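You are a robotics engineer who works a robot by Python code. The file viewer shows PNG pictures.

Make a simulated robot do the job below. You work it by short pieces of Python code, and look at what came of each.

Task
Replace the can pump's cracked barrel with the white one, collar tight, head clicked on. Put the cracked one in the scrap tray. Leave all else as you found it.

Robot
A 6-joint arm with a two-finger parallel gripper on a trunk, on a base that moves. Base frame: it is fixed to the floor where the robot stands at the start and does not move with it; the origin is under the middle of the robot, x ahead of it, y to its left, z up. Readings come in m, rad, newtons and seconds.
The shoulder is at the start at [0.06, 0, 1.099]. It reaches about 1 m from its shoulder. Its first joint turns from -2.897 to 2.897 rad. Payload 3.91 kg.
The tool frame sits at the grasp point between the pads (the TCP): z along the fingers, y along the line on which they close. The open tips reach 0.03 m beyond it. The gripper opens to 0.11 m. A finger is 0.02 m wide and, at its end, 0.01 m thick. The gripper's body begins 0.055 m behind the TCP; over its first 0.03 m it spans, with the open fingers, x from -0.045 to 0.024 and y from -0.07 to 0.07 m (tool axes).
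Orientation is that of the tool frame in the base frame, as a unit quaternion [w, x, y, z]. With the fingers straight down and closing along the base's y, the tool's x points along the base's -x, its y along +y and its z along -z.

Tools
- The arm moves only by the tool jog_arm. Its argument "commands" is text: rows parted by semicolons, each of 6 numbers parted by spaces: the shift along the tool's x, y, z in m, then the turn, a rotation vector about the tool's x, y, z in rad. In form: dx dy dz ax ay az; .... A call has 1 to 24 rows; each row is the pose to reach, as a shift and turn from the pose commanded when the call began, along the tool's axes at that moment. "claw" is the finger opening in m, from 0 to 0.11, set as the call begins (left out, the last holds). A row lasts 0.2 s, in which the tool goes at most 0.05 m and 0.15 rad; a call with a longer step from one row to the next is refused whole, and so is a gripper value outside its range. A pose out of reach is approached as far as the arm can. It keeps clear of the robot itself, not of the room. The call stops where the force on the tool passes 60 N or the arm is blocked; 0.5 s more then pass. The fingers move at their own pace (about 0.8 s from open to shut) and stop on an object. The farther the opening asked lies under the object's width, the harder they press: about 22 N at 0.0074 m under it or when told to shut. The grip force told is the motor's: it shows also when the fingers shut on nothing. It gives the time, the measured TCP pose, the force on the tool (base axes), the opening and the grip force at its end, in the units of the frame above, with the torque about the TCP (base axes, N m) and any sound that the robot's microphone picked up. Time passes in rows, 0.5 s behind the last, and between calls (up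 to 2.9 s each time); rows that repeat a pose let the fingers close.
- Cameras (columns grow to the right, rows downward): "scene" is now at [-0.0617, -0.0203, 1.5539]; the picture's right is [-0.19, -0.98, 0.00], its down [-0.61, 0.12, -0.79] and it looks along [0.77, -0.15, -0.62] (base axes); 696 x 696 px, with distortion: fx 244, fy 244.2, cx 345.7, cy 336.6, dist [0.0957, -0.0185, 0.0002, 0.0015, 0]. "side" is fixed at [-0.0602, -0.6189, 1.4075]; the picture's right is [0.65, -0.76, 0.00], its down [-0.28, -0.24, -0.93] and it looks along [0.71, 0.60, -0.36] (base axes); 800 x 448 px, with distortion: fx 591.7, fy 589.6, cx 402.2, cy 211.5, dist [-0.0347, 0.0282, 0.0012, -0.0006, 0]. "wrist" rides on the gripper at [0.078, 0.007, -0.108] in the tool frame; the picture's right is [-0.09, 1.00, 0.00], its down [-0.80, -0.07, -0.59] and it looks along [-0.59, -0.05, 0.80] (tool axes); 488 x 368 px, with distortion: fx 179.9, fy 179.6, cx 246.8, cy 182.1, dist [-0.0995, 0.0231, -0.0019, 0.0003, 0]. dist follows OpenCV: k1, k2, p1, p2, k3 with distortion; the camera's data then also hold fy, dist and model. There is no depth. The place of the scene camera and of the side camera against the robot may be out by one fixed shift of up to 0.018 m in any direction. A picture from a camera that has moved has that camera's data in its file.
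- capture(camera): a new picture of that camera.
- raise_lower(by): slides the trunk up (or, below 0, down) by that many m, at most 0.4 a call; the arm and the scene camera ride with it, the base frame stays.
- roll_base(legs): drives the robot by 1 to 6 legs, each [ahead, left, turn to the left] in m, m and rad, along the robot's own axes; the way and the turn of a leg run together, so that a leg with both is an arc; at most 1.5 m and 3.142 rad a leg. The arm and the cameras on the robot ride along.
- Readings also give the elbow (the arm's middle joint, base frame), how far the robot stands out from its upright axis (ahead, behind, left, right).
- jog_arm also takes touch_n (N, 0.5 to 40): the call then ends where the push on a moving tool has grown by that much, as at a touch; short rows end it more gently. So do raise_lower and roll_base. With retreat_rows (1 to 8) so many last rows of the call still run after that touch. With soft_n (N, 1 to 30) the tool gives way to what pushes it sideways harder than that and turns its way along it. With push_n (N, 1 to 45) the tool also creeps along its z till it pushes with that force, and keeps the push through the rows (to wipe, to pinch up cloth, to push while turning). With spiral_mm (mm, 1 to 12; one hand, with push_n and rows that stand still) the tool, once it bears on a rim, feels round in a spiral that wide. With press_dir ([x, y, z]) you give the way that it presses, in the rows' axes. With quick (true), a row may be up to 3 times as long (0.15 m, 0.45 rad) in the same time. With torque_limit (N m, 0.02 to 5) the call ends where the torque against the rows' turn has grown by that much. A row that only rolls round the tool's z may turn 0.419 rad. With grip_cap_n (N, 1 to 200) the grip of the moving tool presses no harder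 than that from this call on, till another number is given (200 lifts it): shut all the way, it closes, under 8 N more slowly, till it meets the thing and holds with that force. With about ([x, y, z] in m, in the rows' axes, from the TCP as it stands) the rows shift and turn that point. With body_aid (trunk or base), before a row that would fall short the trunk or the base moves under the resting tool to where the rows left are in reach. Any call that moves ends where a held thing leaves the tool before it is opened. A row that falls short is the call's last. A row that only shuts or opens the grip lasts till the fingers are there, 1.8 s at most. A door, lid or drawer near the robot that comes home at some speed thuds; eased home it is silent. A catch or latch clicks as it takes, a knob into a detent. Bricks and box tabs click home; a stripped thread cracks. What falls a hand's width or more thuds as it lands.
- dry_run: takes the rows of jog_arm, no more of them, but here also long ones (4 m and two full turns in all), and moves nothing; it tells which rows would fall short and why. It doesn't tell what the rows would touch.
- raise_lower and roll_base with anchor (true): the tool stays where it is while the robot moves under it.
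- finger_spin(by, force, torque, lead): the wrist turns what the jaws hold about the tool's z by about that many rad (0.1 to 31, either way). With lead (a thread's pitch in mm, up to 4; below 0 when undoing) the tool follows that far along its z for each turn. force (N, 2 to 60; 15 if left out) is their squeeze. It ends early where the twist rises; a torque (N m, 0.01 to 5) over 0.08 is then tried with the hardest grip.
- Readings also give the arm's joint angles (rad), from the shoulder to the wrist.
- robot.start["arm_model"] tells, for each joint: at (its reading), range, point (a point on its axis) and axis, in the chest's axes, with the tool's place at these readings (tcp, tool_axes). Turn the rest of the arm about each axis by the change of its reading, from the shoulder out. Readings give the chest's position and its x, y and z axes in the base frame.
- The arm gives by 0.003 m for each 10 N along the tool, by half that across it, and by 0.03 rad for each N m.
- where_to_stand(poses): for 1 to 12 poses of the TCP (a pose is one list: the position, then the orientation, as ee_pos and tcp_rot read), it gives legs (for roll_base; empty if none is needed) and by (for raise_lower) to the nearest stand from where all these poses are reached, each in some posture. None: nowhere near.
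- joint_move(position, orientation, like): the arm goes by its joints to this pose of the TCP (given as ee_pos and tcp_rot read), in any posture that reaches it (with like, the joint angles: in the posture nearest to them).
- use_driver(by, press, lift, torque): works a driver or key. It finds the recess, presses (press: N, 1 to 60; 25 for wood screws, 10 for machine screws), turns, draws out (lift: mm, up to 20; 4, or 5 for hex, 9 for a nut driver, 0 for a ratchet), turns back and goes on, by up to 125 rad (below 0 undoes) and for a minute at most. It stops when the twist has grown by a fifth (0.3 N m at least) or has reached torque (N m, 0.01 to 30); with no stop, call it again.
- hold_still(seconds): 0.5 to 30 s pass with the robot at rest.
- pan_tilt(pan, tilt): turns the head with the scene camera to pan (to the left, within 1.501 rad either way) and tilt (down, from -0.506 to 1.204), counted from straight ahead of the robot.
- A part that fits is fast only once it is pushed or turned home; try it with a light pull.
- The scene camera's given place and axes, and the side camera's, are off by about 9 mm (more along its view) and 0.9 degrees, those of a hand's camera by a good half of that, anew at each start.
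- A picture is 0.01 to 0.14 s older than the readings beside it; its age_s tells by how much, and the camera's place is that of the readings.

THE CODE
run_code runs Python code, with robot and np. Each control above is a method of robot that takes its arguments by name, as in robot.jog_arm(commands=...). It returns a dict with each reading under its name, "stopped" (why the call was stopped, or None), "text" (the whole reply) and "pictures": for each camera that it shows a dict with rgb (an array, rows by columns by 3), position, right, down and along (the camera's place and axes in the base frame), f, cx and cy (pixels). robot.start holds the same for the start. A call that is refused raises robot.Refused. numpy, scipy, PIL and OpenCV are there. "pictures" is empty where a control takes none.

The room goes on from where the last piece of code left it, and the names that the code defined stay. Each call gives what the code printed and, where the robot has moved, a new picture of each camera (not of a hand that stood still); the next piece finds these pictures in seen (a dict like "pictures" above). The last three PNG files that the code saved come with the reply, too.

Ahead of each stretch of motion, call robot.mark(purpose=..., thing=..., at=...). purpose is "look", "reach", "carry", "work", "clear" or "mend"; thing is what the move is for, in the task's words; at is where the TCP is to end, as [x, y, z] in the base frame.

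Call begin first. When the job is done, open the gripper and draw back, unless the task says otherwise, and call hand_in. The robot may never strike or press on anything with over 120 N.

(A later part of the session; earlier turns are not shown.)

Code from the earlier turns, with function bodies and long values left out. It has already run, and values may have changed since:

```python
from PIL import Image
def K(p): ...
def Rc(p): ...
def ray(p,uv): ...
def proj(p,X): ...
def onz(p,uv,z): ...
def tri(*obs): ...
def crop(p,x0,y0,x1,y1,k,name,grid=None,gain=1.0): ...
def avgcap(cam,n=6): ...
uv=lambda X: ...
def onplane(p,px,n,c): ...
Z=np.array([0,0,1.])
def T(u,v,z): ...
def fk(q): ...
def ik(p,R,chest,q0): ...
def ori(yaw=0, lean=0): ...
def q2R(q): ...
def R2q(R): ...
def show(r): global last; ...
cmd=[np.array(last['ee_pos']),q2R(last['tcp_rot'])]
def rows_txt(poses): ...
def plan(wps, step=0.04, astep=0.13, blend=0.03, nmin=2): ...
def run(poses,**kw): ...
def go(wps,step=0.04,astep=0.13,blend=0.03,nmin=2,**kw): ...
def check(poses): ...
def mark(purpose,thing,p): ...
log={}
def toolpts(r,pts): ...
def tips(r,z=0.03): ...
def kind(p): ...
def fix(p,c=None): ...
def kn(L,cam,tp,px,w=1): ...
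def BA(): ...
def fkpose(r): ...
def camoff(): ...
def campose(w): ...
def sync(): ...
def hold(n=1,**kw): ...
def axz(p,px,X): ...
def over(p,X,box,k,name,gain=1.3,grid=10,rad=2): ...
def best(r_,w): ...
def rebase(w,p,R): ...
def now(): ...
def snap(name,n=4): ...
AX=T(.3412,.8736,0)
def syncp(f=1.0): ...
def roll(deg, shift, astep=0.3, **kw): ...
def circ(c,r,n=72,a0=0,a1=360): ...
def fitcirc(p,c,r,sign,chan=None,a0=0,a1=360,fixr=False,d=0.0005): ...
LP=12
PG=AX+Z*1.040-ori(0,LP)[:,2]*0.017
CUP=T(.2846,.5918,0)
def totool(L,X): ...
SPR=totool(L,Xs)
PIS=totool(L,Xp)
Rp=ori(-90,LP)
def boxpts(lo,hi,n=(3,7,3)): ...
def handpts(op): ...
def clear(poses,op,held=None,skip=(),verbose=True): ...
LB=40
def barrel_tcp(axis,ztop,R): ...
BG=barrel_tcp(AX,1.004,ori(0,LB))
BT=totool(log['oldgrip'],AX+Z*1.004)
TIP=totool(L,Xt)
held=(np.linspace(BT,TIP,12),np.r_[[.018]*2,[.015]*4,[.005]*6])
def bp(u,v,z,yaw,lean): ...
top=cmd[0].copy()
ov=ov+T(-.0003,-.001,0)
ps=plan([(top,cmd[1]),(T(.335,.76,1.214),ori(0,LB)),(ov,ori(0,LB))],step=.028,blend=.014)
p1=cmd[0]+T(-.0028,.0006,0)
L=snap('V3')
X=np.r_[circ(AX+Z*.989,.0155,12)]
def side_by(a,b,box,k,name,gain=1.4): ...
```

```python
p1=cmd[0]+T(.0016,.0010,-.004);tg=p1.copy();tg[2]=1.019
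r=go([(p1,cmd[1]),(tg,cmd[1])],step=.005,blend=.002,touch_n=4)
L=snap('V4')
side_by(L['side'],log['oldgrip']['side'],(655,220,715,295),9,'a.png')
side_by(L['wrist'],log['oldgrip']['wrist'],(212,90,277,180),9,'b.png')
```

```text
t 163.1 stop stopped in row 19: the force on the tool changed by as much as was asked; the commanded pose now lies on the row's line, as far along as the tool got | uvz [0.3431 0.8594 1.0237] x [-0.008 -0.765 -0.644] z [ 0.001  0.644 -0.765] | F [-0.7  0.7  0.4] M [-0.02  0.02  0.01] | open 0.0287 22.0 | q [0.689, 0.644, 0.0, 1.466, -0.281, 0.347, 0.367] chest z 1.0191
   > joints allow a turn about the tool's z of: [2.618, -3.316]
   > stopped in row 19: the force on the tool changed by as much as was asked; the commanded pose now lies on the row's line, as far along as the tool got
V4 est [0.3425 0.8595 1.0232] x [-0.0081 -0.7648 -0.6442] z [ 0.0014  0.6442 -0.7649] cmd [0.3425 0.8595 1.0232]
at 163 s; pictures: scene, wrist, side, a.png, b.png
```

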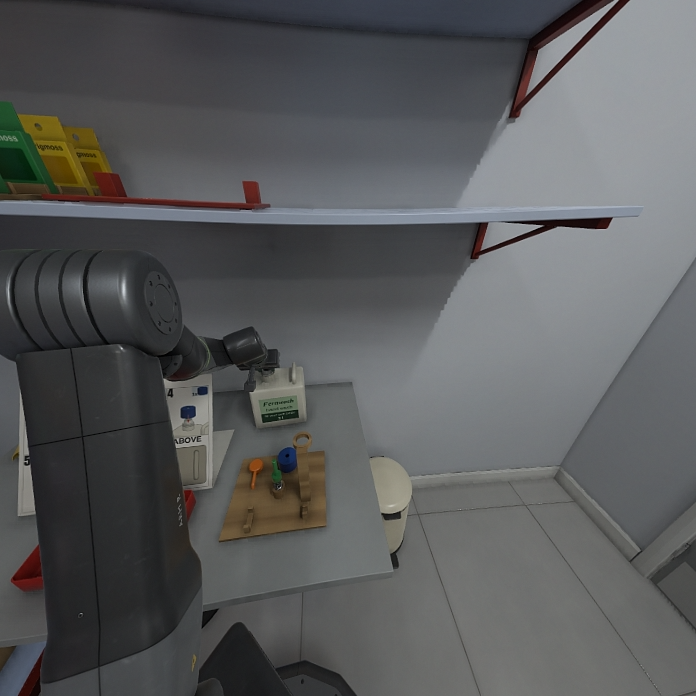

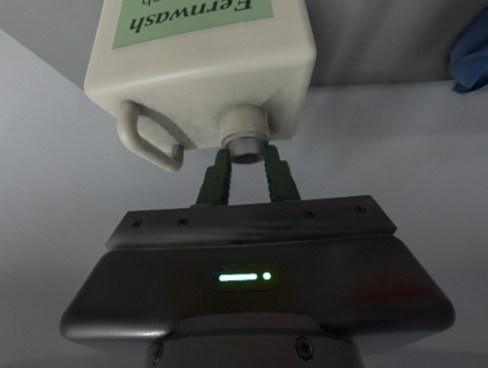

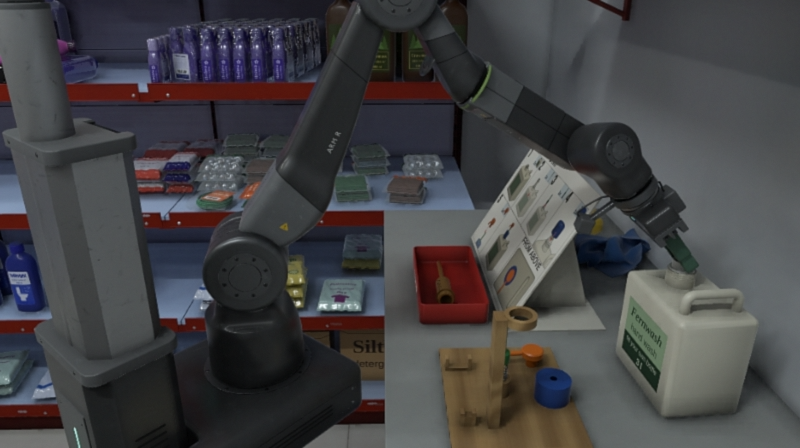

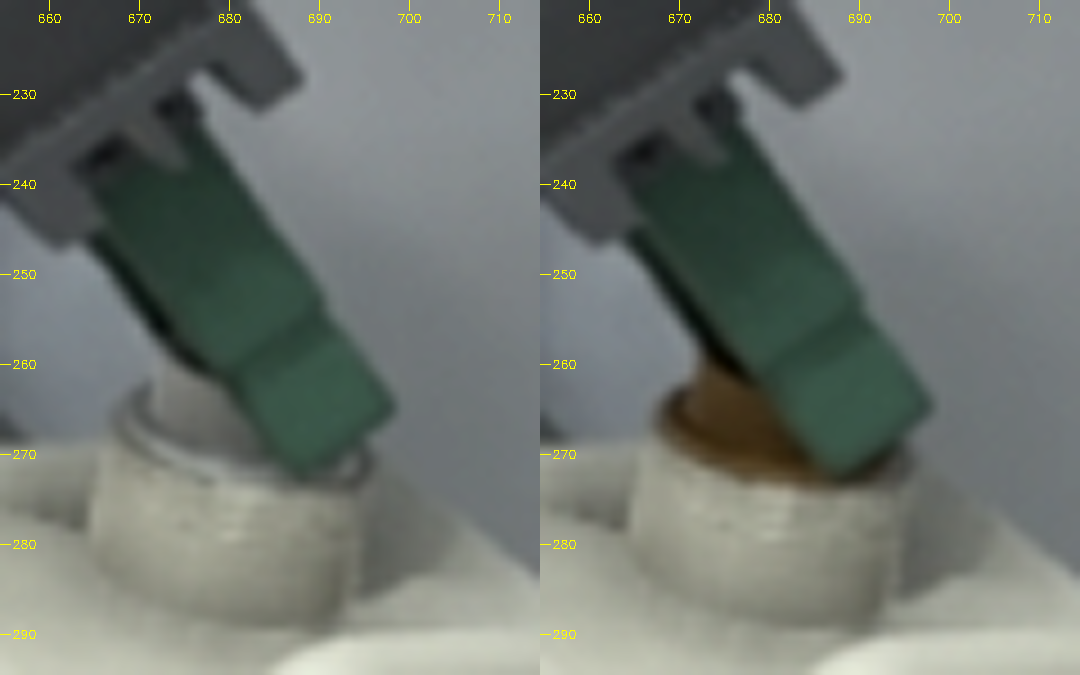

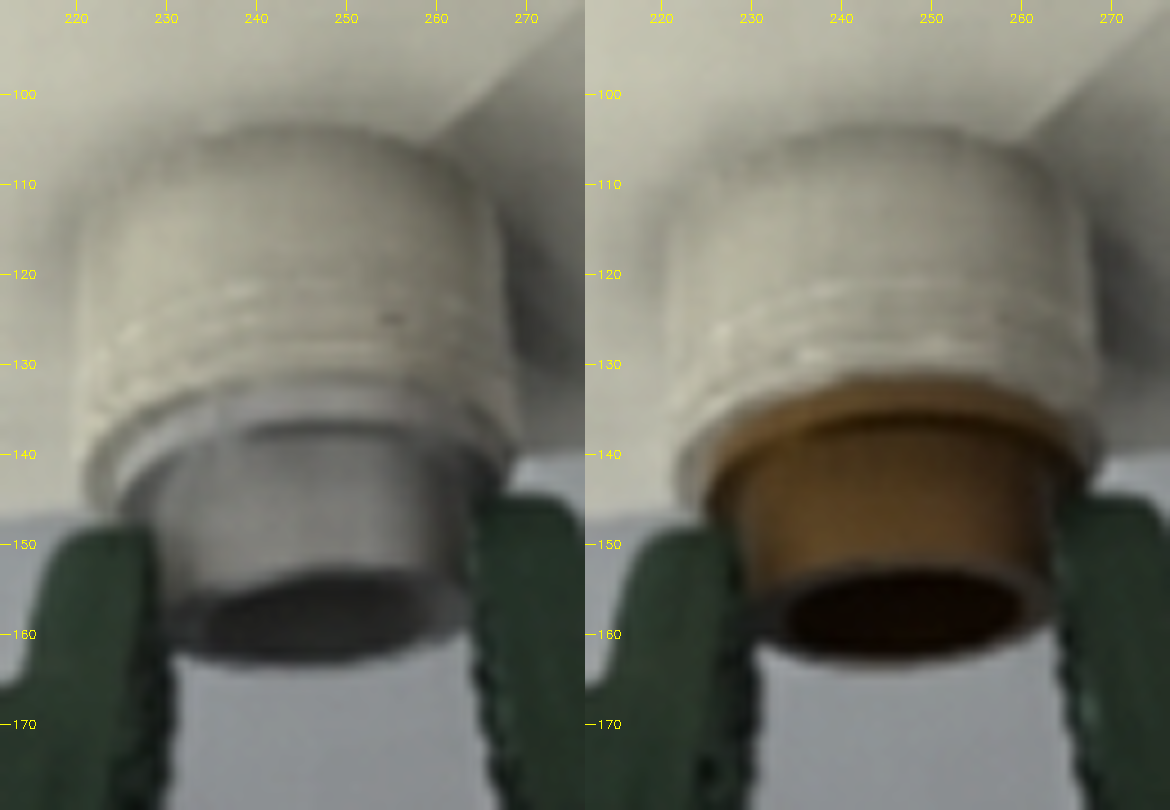

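```python
mark('clear','white barrel',cmd[0]+T(0,-.012,.03))
r=hold(1,claw=0.042)
Pq=(log['Q3']['p']+log['plrel']['p'])/2
mark('reach','plunger',Pq)
ps=plan([(cmd[0]+T(0,-.010,.03),ori(0,LB)),(T(.341,.79,1.075),ori(-12,34)),(T(.315,.66,1.06),ori(-68,18)),(Pq+T(.004,0,.07),Rp),(Pq+Z*.03,Rp)],step=.035,blend=.025)
r=run(ps)
L=snap('W1')
X=[CUP+Z*z_ for z_ in (.809,.835,.881,.930)]
over(fix(L['wrist']),np.r_[tips(L['r']),X],(205,75,285,185),9,'b.png',1.5,10)
over(fix(L['scene']),X,(245,430,315,510),12,'c.png',1.3,10)
side_by(L['side'],log['P']['side'],(655,240,715,295),9,'a.png')
```

```text
t 163.8 stop None | uvz [0.3433 0.8589 1.0237] x [-0.009 -0.765 -0.643] z [-0.001  0.643 -0.765] | F [ 0.2  0.3 -0.3] M [-0.01  0.02  0.  ] | open 0.042 0.2 | q [0.689, 0.642, 0.0, 1.468, -0.279, 0.349, 0.367] chest z 1.0191
   > mean force: [0.05, 0.31, 0.19]
   > joints allow a turn about the tool's z of: [2.618, -3.316]
   err mm [ 0.8 -0.6  0.5] rad [ 0.0009 -0.0025 -0.0009]
t 168.3 stop None | uvz [0.2891 0.591  0.9635] x [ 0.978 -0.001 -0.207] z [-0.207 -0.    -0.978] | F [-0.   0.9 -0.5] M [-0.03  0.02  0.02] | open 0.042 0.1 | q [0.668, 0.422, 0.0, 1.89, -0.265, 0.881, 1.913] chest z 1.0191
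   > joints allow a turn about the tool's z of: [1.047, -4.887]
   err mm [-0.  -0.4  0.3] rad [0.0006 0.0014 0.0005]
W1 est [0.288  0.5914 0.9636] x [ 0.9784 -0.0006 -0.2066] z [-0.2066 -0.0005 -0.9784] cmd [0.2891 0.5914 0.9632]
at 168 s; pictures: scene, wrist, side, b.png, c.png, a.png
```

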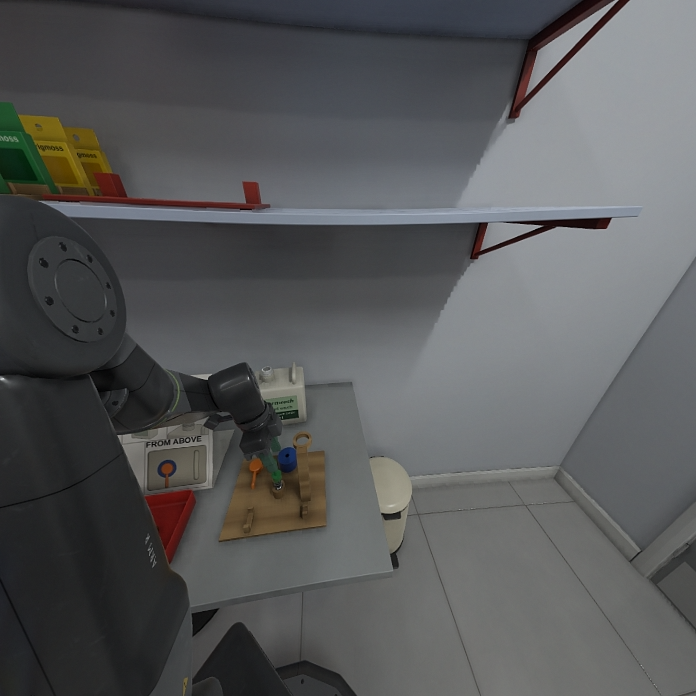

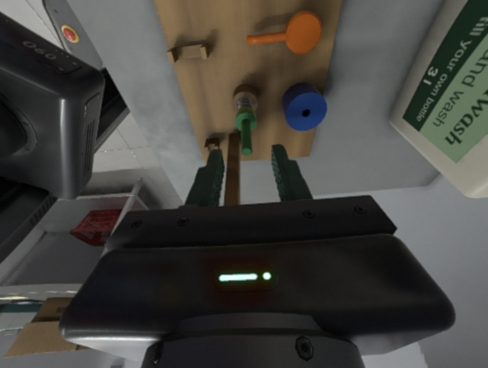

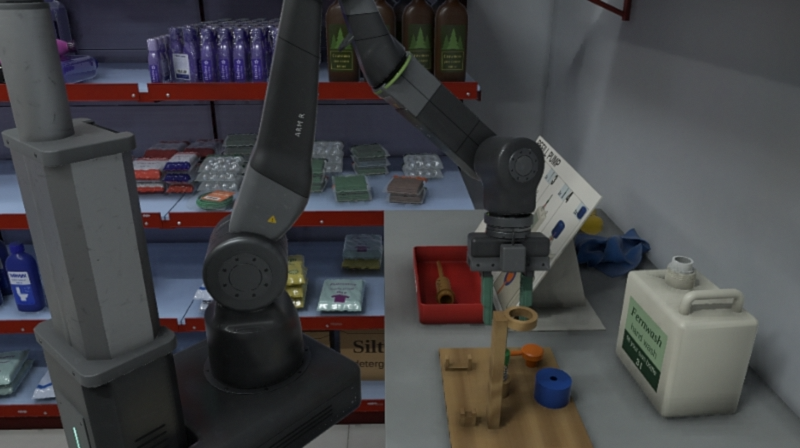

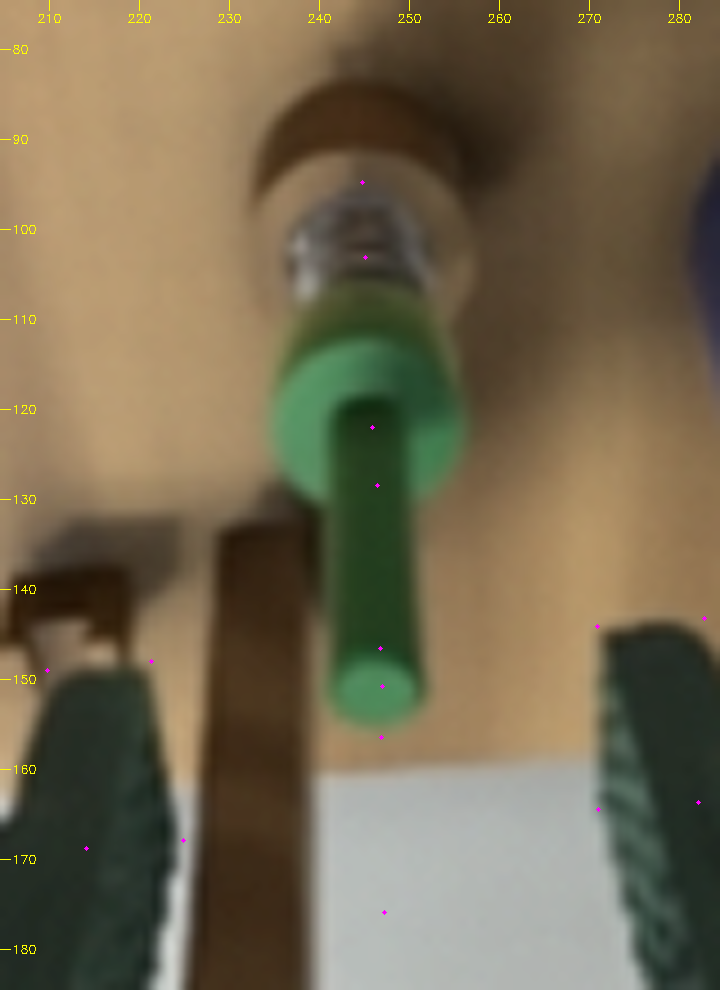

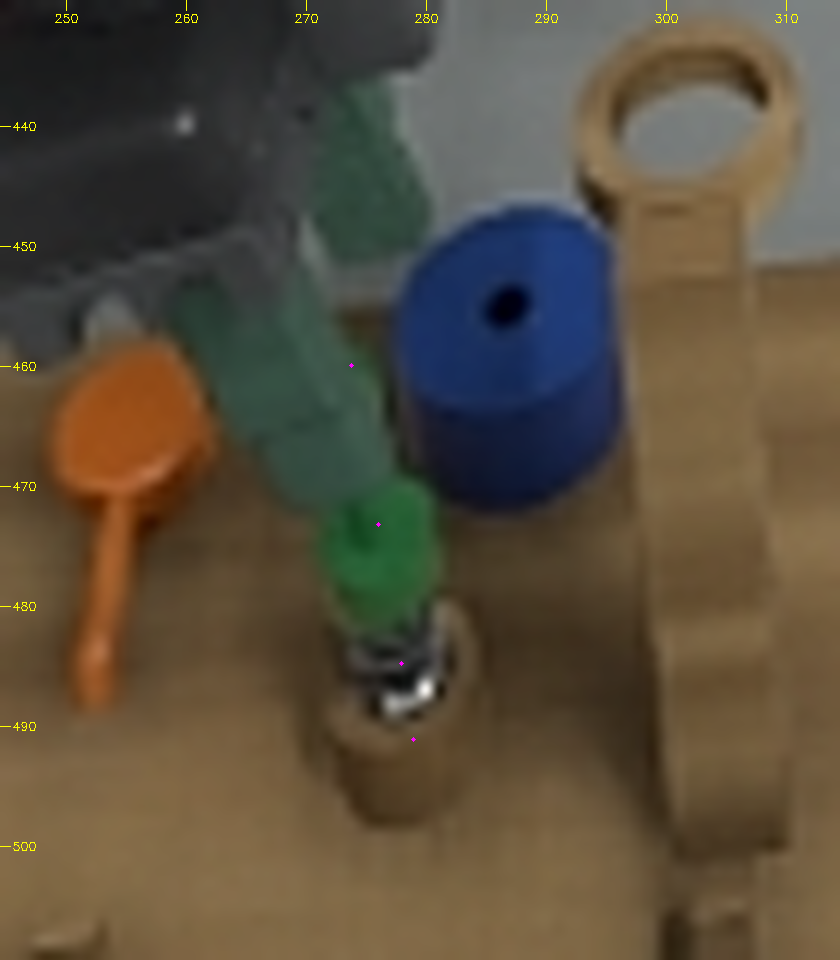

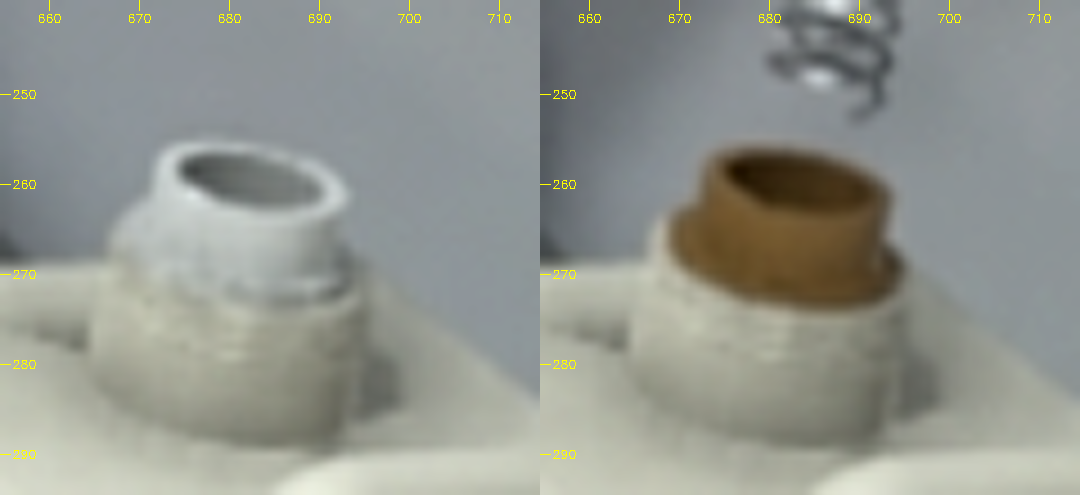

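```python
r=go([(Pq+T(0,-.0003,.0005),Rp)],step=.012)
r=hold(1,claw=0.0)
L=snap('W2')
side_by(L['wrist'],log['Q3']['wrist'],(215,85,275,185),9,'c.png')
BX=AX+T(.0008,-.0007,0)
Rq=ori(0,LP);over_p=BX+Z*1.012-Rq@SPR
mark('carry','plunger',PG)
r=go([(cmd[0]+Z*.036,Rp)],step=.01)
ps=plan([(cmd[0]+T(.002,0,.05),Rp),(T(.30,.62,1.10),ori(-84,LP)),(T(.335,.76,1.148),ori(-32,LP)),(over_p+Z*.012,Rq),(over_p,Rq)],step=.035,blend=.02)
r=run(ps)
L=snap('W3')
X=np.r_[toolpts(L['r'],[SPR,PIS]),circ(BX+Z*1.004,.0115,12)];print(uv(X[0]),uv(X[1]))
over(fix(L['side']),X,(650,180,730,290),9,'a.png',1.5,10)
over(fix(L['wrist']),X,(205,70,285,180),9,'b.png',1.3,10)
```

```text
t 169.8 stop None | uvz [0.2882 0.5913 0.9349] x [ 0.978 -0.001 -0.207] z [-0.207 -0.    -0.978] | F [0.  0.3 0.4] M [ 0.02 -0.04 -0.01] | open 0.042 0.0 | q [0.668, 0.483, 0.0, 1.922, -0.288, 0.792, 1.946] chest z 1.0191
   > joints allow a turn about the tool's z of: [1.047, -4.887]
   err mm [-0.9  0.2  1.2] rad [0.0006 0.0014 0.0005]
t 170.7 stop None | uvz [0.2883 0.5909 0.9348] x [ 0.979 -0.001 -0.205] z [-0.205 -0.004 -0.979] | F [0.  0.4 2. ] M [ 0.02  0.03 -0.01] | open 0.0088 21.6 | q [0.67, 0.483, 0.0, 1.922, -0.286, 0.794, 1.943] chest z 1.0191
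   > mean force: [0.05, 0.26, 0.43]
   > joints allow a turn about the tool's z of: [1.047, -4.887]
   err mm [-0.7 -0.2  1.1] rad [0.0043 0.0028 0.0001]
W2 est [0.288  0.5913 0.9345] x [ 0.9787 -0.0009 -0.2052] z [-0.2052 -0.0042 -0.9787] cmd [0.2891 0.5911 0.9337]
t 172.2 stop None | uvz [0.2888 0.5909 0.9705] x [ 0.979 -0.001 -0.205] z [-0.205 -0.004 -0.979] | F [ 0.2  0.3 -1. ] M [-0.03 -0.06 -0.04] | open 0.0088 22.3 | q [0.668, 0.41, 0.0, 1.88, -0.258, 0.906, 1.902] chest z 1.0191
   > joints allow a turn about the tool's z of: [1.047, -4.887]
   err mm [-0.2 -0.1  0.8] rad [0.0043 0.0028 0.0001]
t 177.0 stop None | uvz [0.3397 0.8699 1.1361] x [-0.001 -0.979 -0.202] z [-0.004  0.202 -0.979] | F [ 0.3 -0.2 -1. ] M [ 0.03 -0.02  0.03] | open 0.0088 21.7 | q [0.712, 0.728, 0.0, 0.808, -0.028, 1.401, 0.124] chest z 1.0191
   > joints allow a turn about the tool's z of: [2.793, -3.142]
   err mm [-2.5  1.7 -0.9] rad [ 0.006  -0.0038 -0.    ]
W3 est [0.3398 0.8697 1.1359] x [-0.0008 -0.9794 -0.202 ] z [-0.0038  0.202  -0.9794] cmd [0.3422 0.8682 1.137 ]
[0.3391 0.8736 1.0109] [0.3395 0.8734 1.0837]
at 177 s; pictures: scene, wrist, side, c.png, a.png, b.png
```

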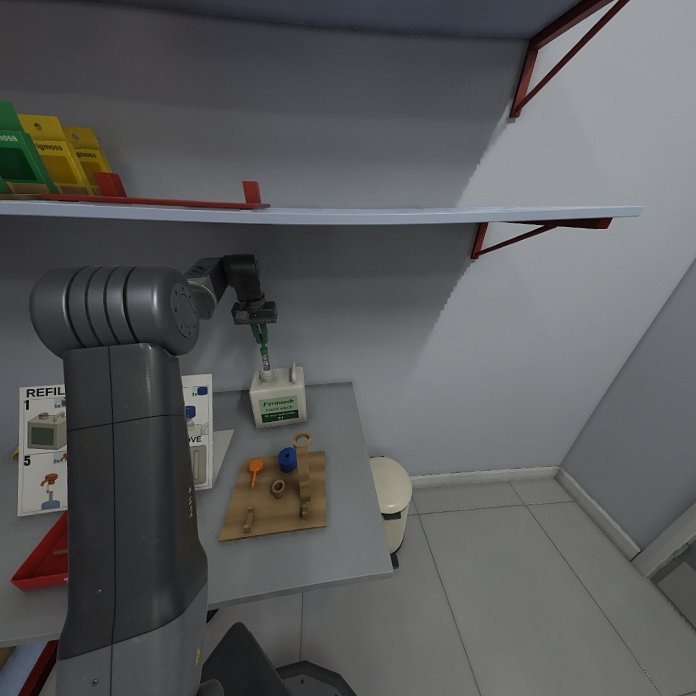

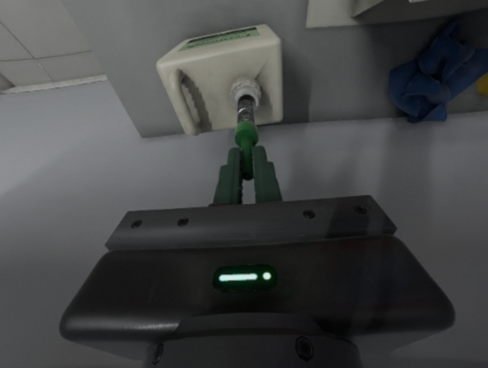

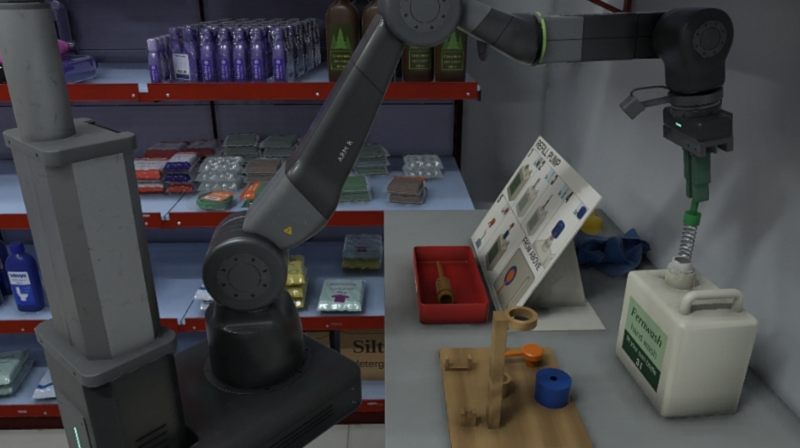

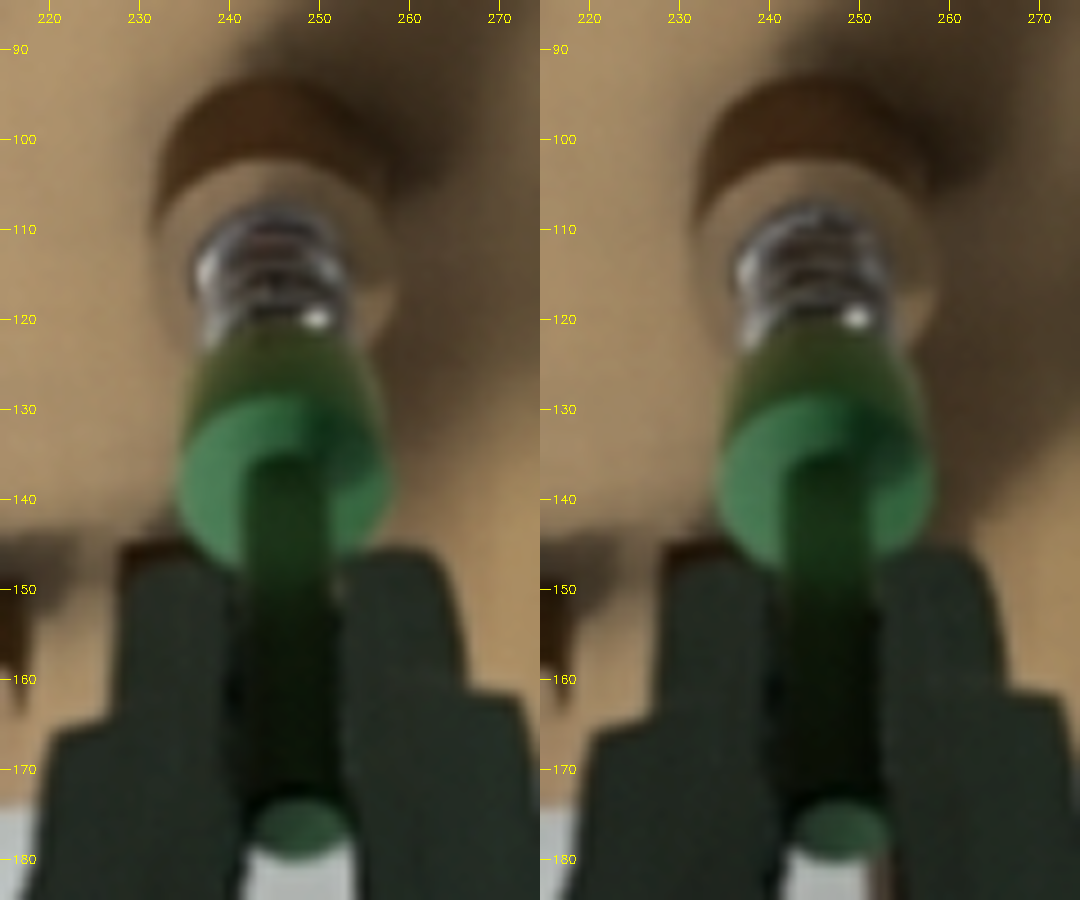

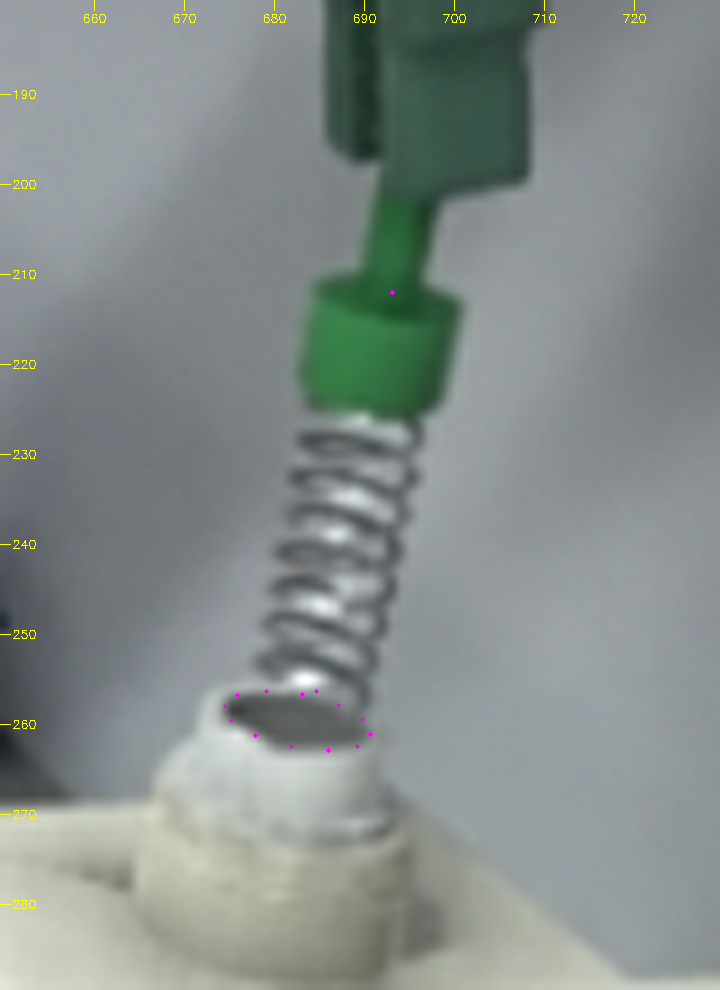

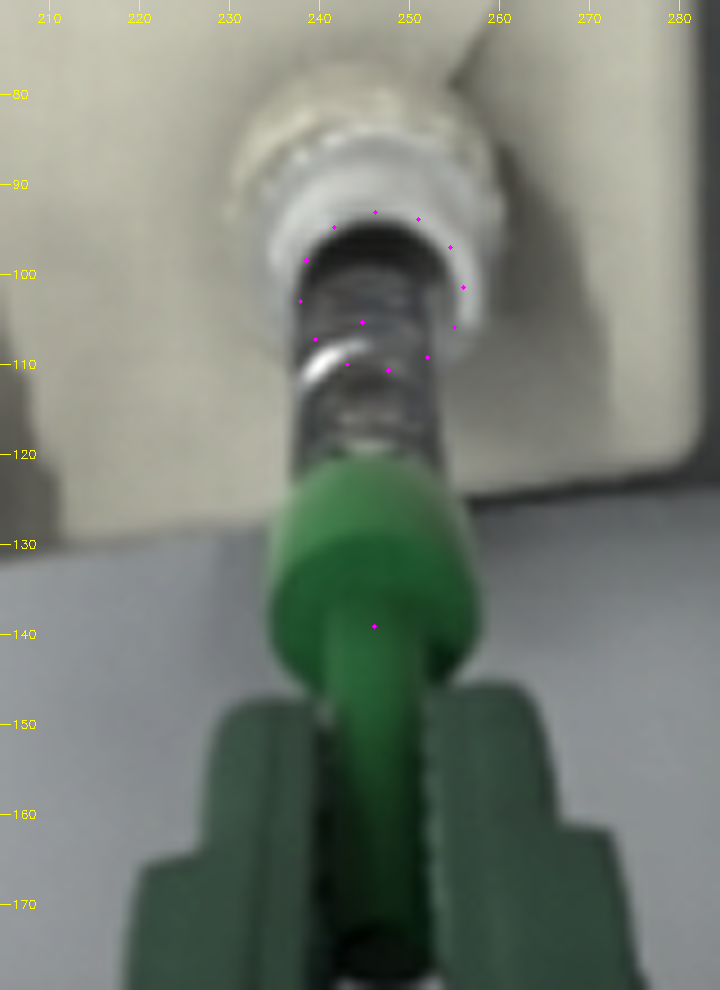

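```python
p1=cmd[0]+T(.0020,-.0002,-.003);tg=p1-Z*.081
r=go([(p1,cmd[1]),(tg,cmd[1])],step=.005,blend=.002,touch_n=3)
L=snap('W4')
side_by(L['side'],log['plgrip']['side'],(655,200,715,295),9,'a.png')
side_by(L['wrist'],log['plgrip']['wrist'],(215,85,275,185),9,'b.png',1.2)
```

```text
t 180.9 stop stopped in row 17: the force on the tool changed by as much as was asked; the commanded pose now lies on the row's line, as far along as the tool got | uvz [0.3433 0.868  1.0657] x [-0.002 -0.978 -0.21 ] z [-0.011  0.21  -0.978] | F [-2.1  1.2  1.2] M [-0.03 -0.11 -0.02] | open 0.0088 22.2 | q [0.703, 0.756, 0.0, 0.962, -0.04, 1.215, 0.141] chest z 1.0205
   > joints allow a turn about the tool's z of: [2.793, -3.142]
   > stopped in row 17: the force on the tool changed by as much as was asked; the commanded pose now lies on the row's line, as far along as the tool got
W4 est [0.3434 0.8679 1.0659] x [-0.0016 -0.9778 -0.2095] z [-0.0112  0.2095 -0.9777] cmd [0.3434 0.8679 1.0659]
at 181 s; pictures: scene, wrist, side, a.png, b.png
```

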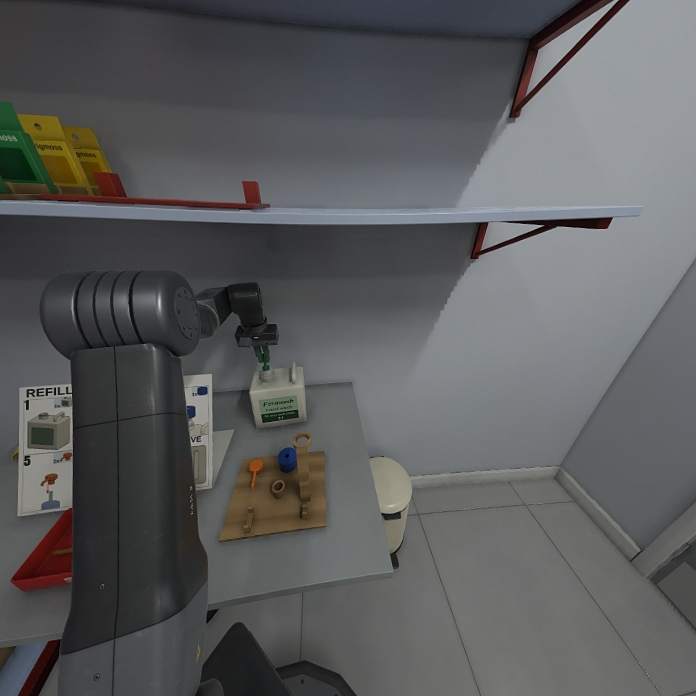

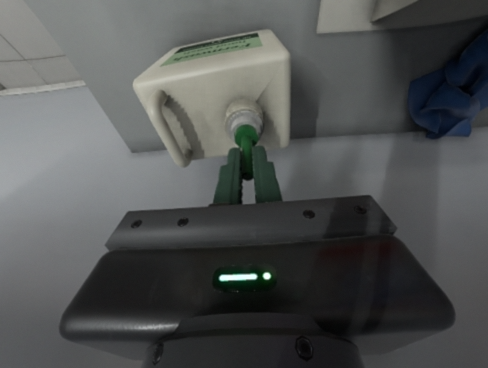

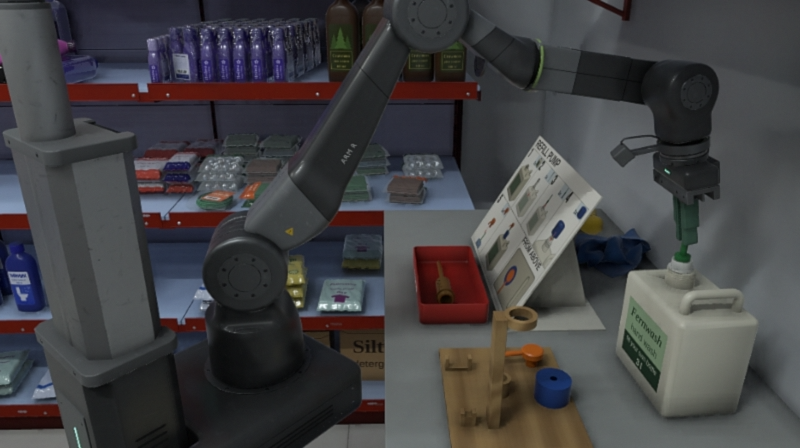

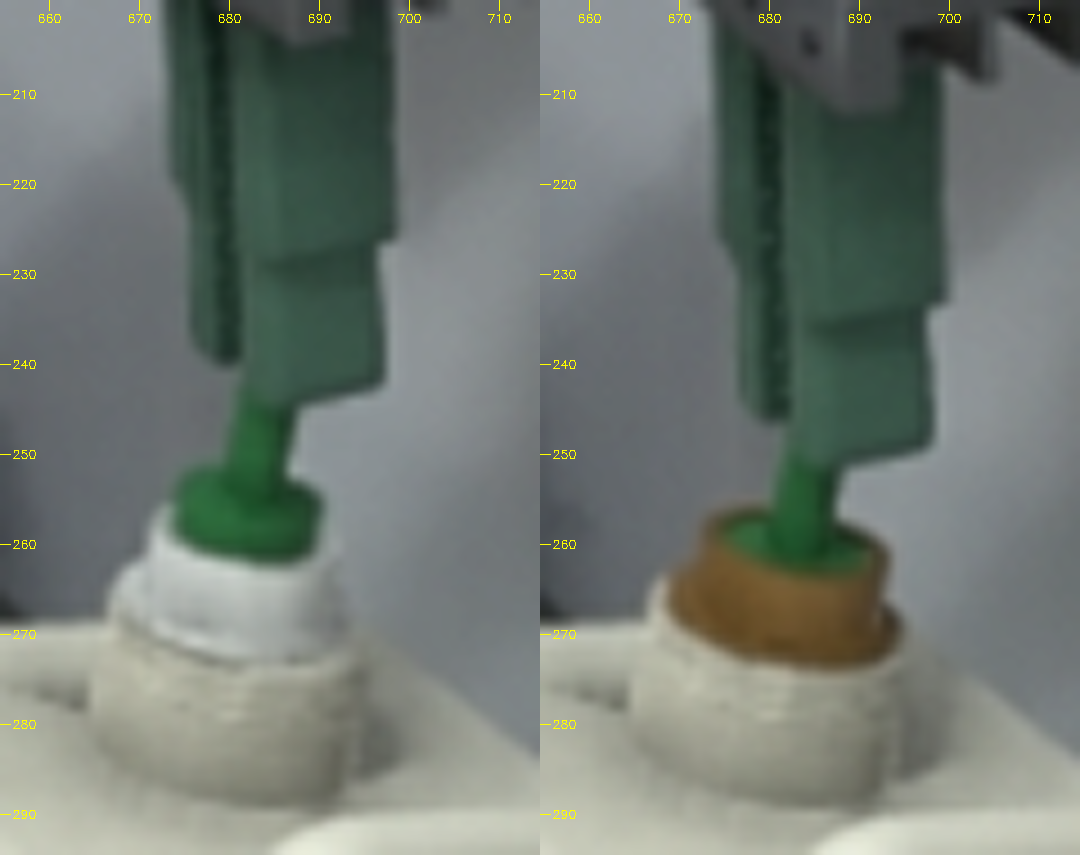

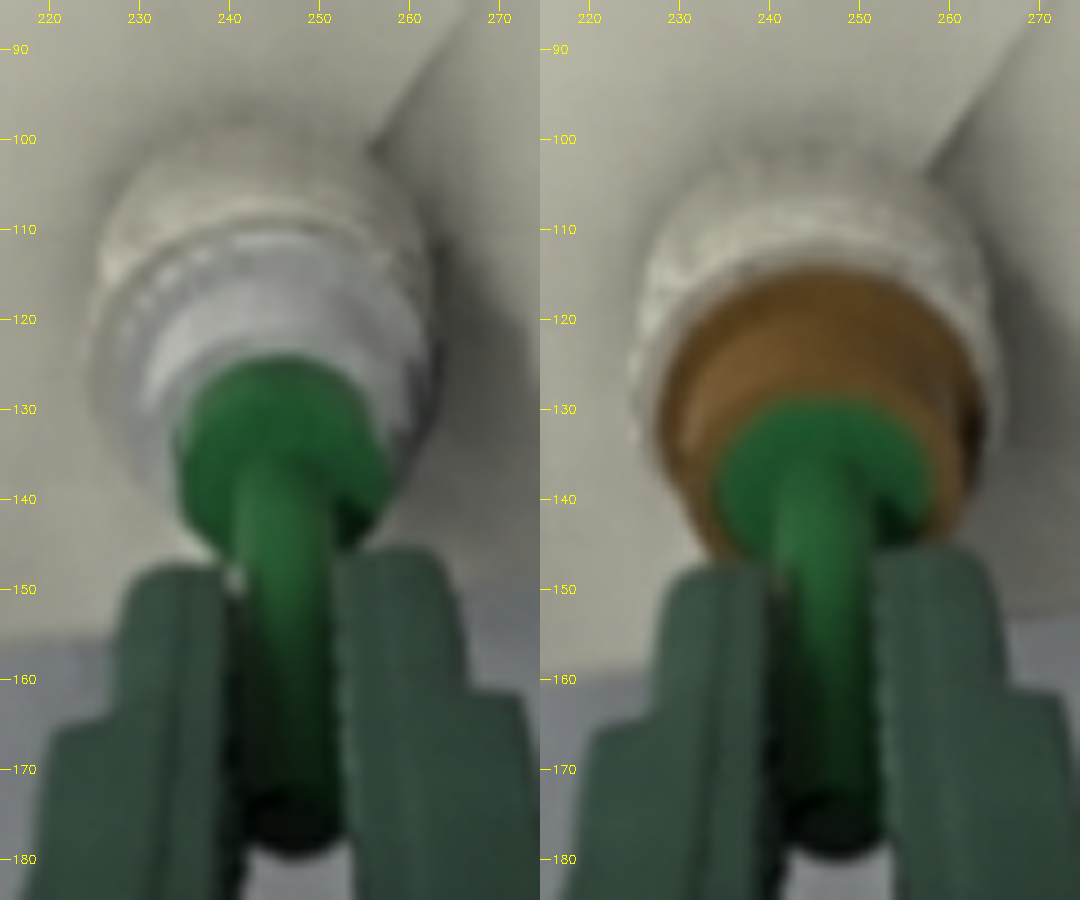

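```python
p1=cmd[0]+T(-.0024,.0020,-.001)
r=run([((cmd[0]+p1)/2,cmd[1]),(p1,cmd[1])]+[(p1-Z*d,cmd[1]) for d in (.002,.004,.006,.008,.0095,.011)],touch_n=4)
L=snap('W5')
side_by(L['side'],log['plgrip']['side'],(655,200,715,295),9,'a.png')
side_by(L['wrist'],log['plgrip']['wrist'],(215,85,275,185),9,'b.png',1.2)
```

```text
t 183.2 stop stopped in row 8: the force on the tool changed by as much as was asked; the commanded pose now lies on the row's line, as far along as the tool got | uvz [0.3407 0.8716 1.0564] x [ 0.002 -0.978 -0.208] z [-0.003  0.208 -0.978] | F [0.1 0.5 0.7] M [0.02 0.04 0.03] | open 0.0088 22.0 | q [0.71, 0.768, 0.0, 0.963, -0.03, 1.201, 0.133] chest z 1.0205
   > joints allow a turn about the tool's z of: [2.793, -3.142]
   > stopped in row 8: the force on the tool changed by as much as was asked; the commanded pose now lies on the row's line, as far along as the tool got
W5 est [0.341  0.8706 1.0568] x [ 0.0019 -0.9781 -0.2083] z [-0.0034  0.2083 -0.9781] cmd [0.341  0.8706 1.0568]
at 183 s; pictures: scene, wrist, side, a.png, b.png
```

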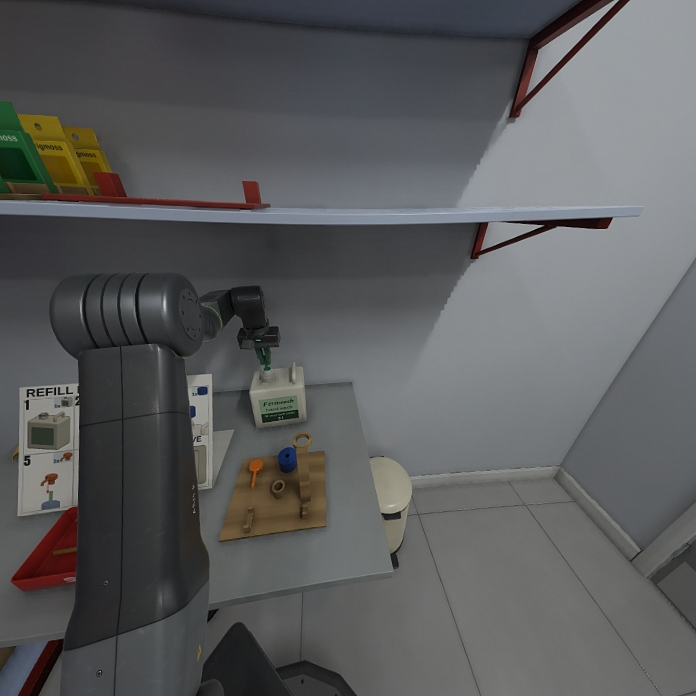

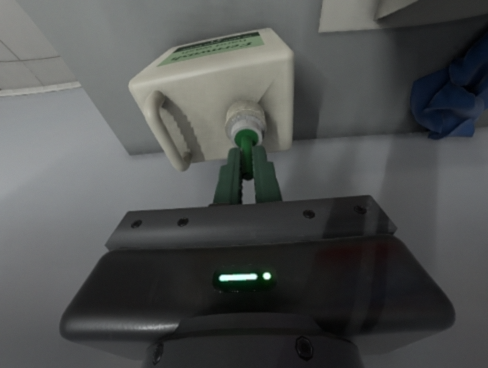

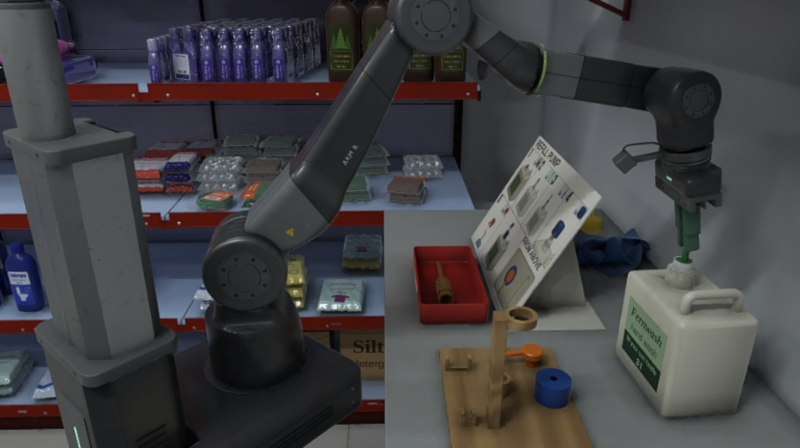

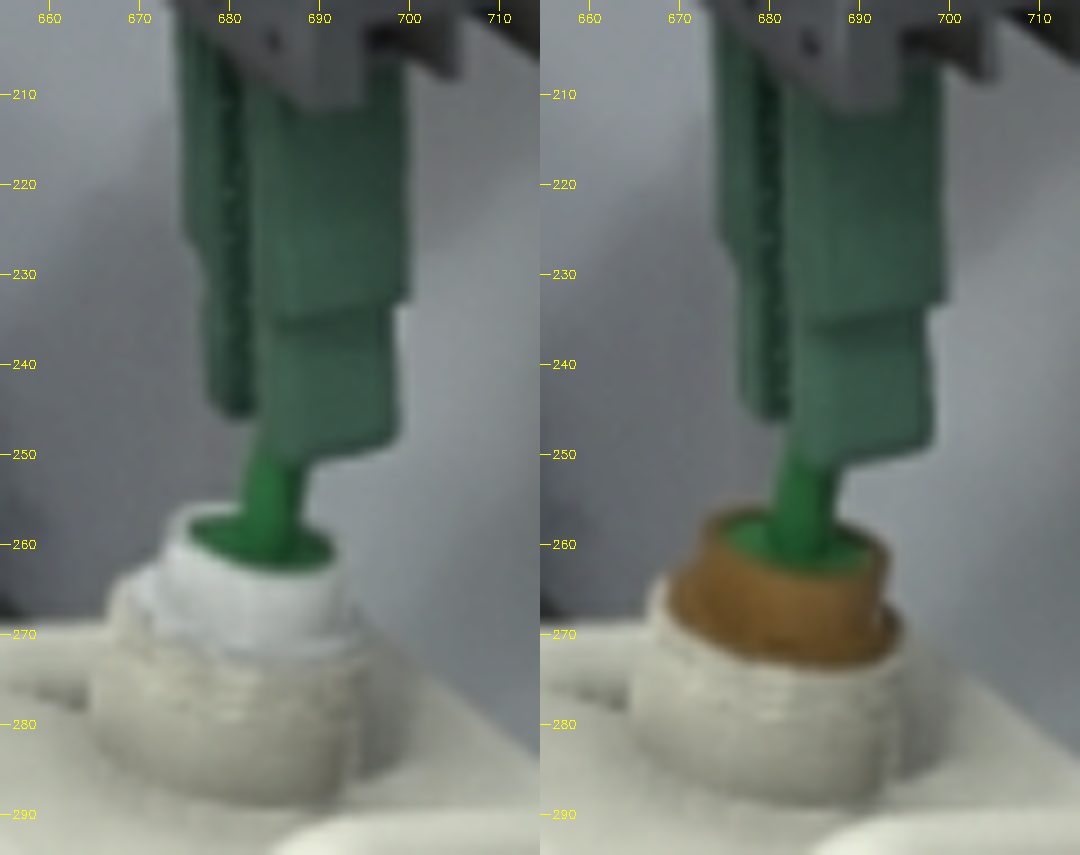

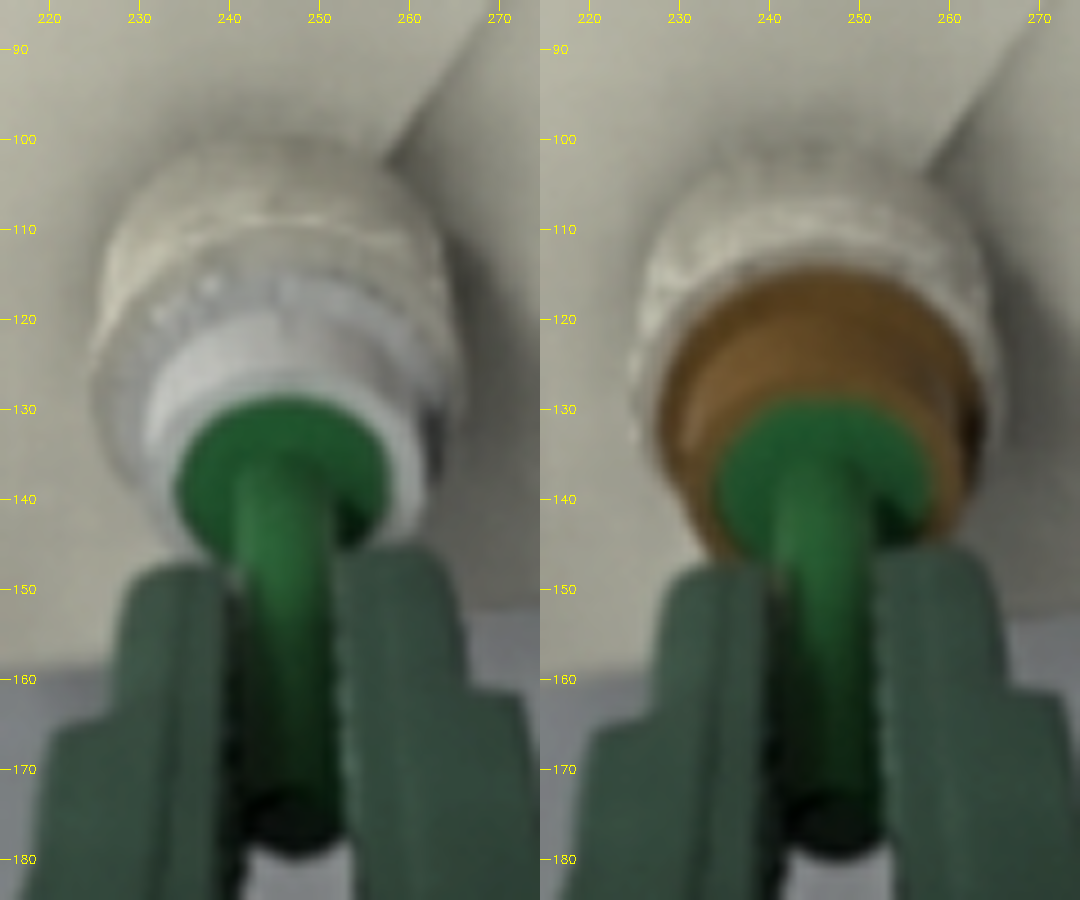

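```python
mark('clear','plunger',cmd[0]+T(0,-.004,.05))
r=hold(1,claw=0.03)
Pc=log['colplace']['p'].copy()
mark('reach','collar',Pc)
r=go([(cmd[0]+T(0,-.004,.05),ori(0,LP)),(T(.325,.79,1.11),ori(0,8)),(T(.28,.70,1.0),ori(0,0)),(Pc+T(0,.004,.07),ori(0)),(Pc+Z*.035,ori(0))],claw=0.068,blend=.03,step=.035)
L=snap('X1')
X=circ(Pc*[1,1,0]+Z*.8418,.0268,16)
over(fix(L['wrist']),np.r_[tips(L['r']),X],(195,95,295,195),9,'b.png',1.5,10)
over(fix(L['side']),np.r_[tips(L['r'])[:10],X],(510,330,600,420),9,'c.png',1.5,10)
side_by(L['side'],log['colplace']['side'],(655,215,715,295),9,'a.png')
c_,r_,q_=fitcirc(L['wrist'],Pc*[1,1,0]+Z*.8418,.0268,1,chan=[-1,0,1],a0=-10,a1=190);print(uv(c_),r_,q_)
c_,r_,q_=fitcirc(L['wrist'],Pc*[1,1,0]+Z*.8418,.0055,-1,chan=[0,0,1]);print(uv(c_),r_,q_)
```

```text
t 184.0 stop None | uvz [0.3404 0.8714 1.0562] x [-0.001 -0.978 -0.207] z [-0.001  0.207 -0.978] | F [-0.3  0.7 -0.5] M [ 0.02  0.01 -0.03] | open 0.0301 0.1 | q [0.712, 0.77, 0.0, 0.963, -0.03, 1.203, 0.133] chest z 1.0205
   > mean force: [0.0, -0.34, 0.28]
   > joints allow a turn about the tool's z of: [2.793, -3.142]
   err mm [-0.6  0.8 -0.6] rad [0.0009 0.0015 0.0028]
t 187.8 stop None | uvz [0.2723 0.6676 0.8814] x [ 0.001 -1.    -0.   ] z [ 0.009  0.    -1.   ] | F [-0.5 -0.5  0.3] M [ 0.03 -0.01  0.03] | open 0.068 0.0 | q [0.822, 0.698, 0.0, 1.669, 0.01, 0.773, 0.005] chest z 1.0205
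   > joints allow a turn about the tool's z of: [2.967, -2.967]
   err mm [ 2.  -1.1 -0.9] rad [-0.0004  0.0089 -0.0011]
X1 est [0.272  0.6676 0.8827] x [ 0.0011 -1.     -0.0004] z [ 0.0089  0.0004 -1.    ] cmd [0.2702 0.6686 0.8823]
[0.2699 0.6683 0.8418] 0.02648153090140789 4.154758265337727
[0.2696 0.6685 0.8418] 0.004915543163439393 5.000691847764265
at 188 s; pictures: scene, wrist, side, b.png, c.png, a.png
```

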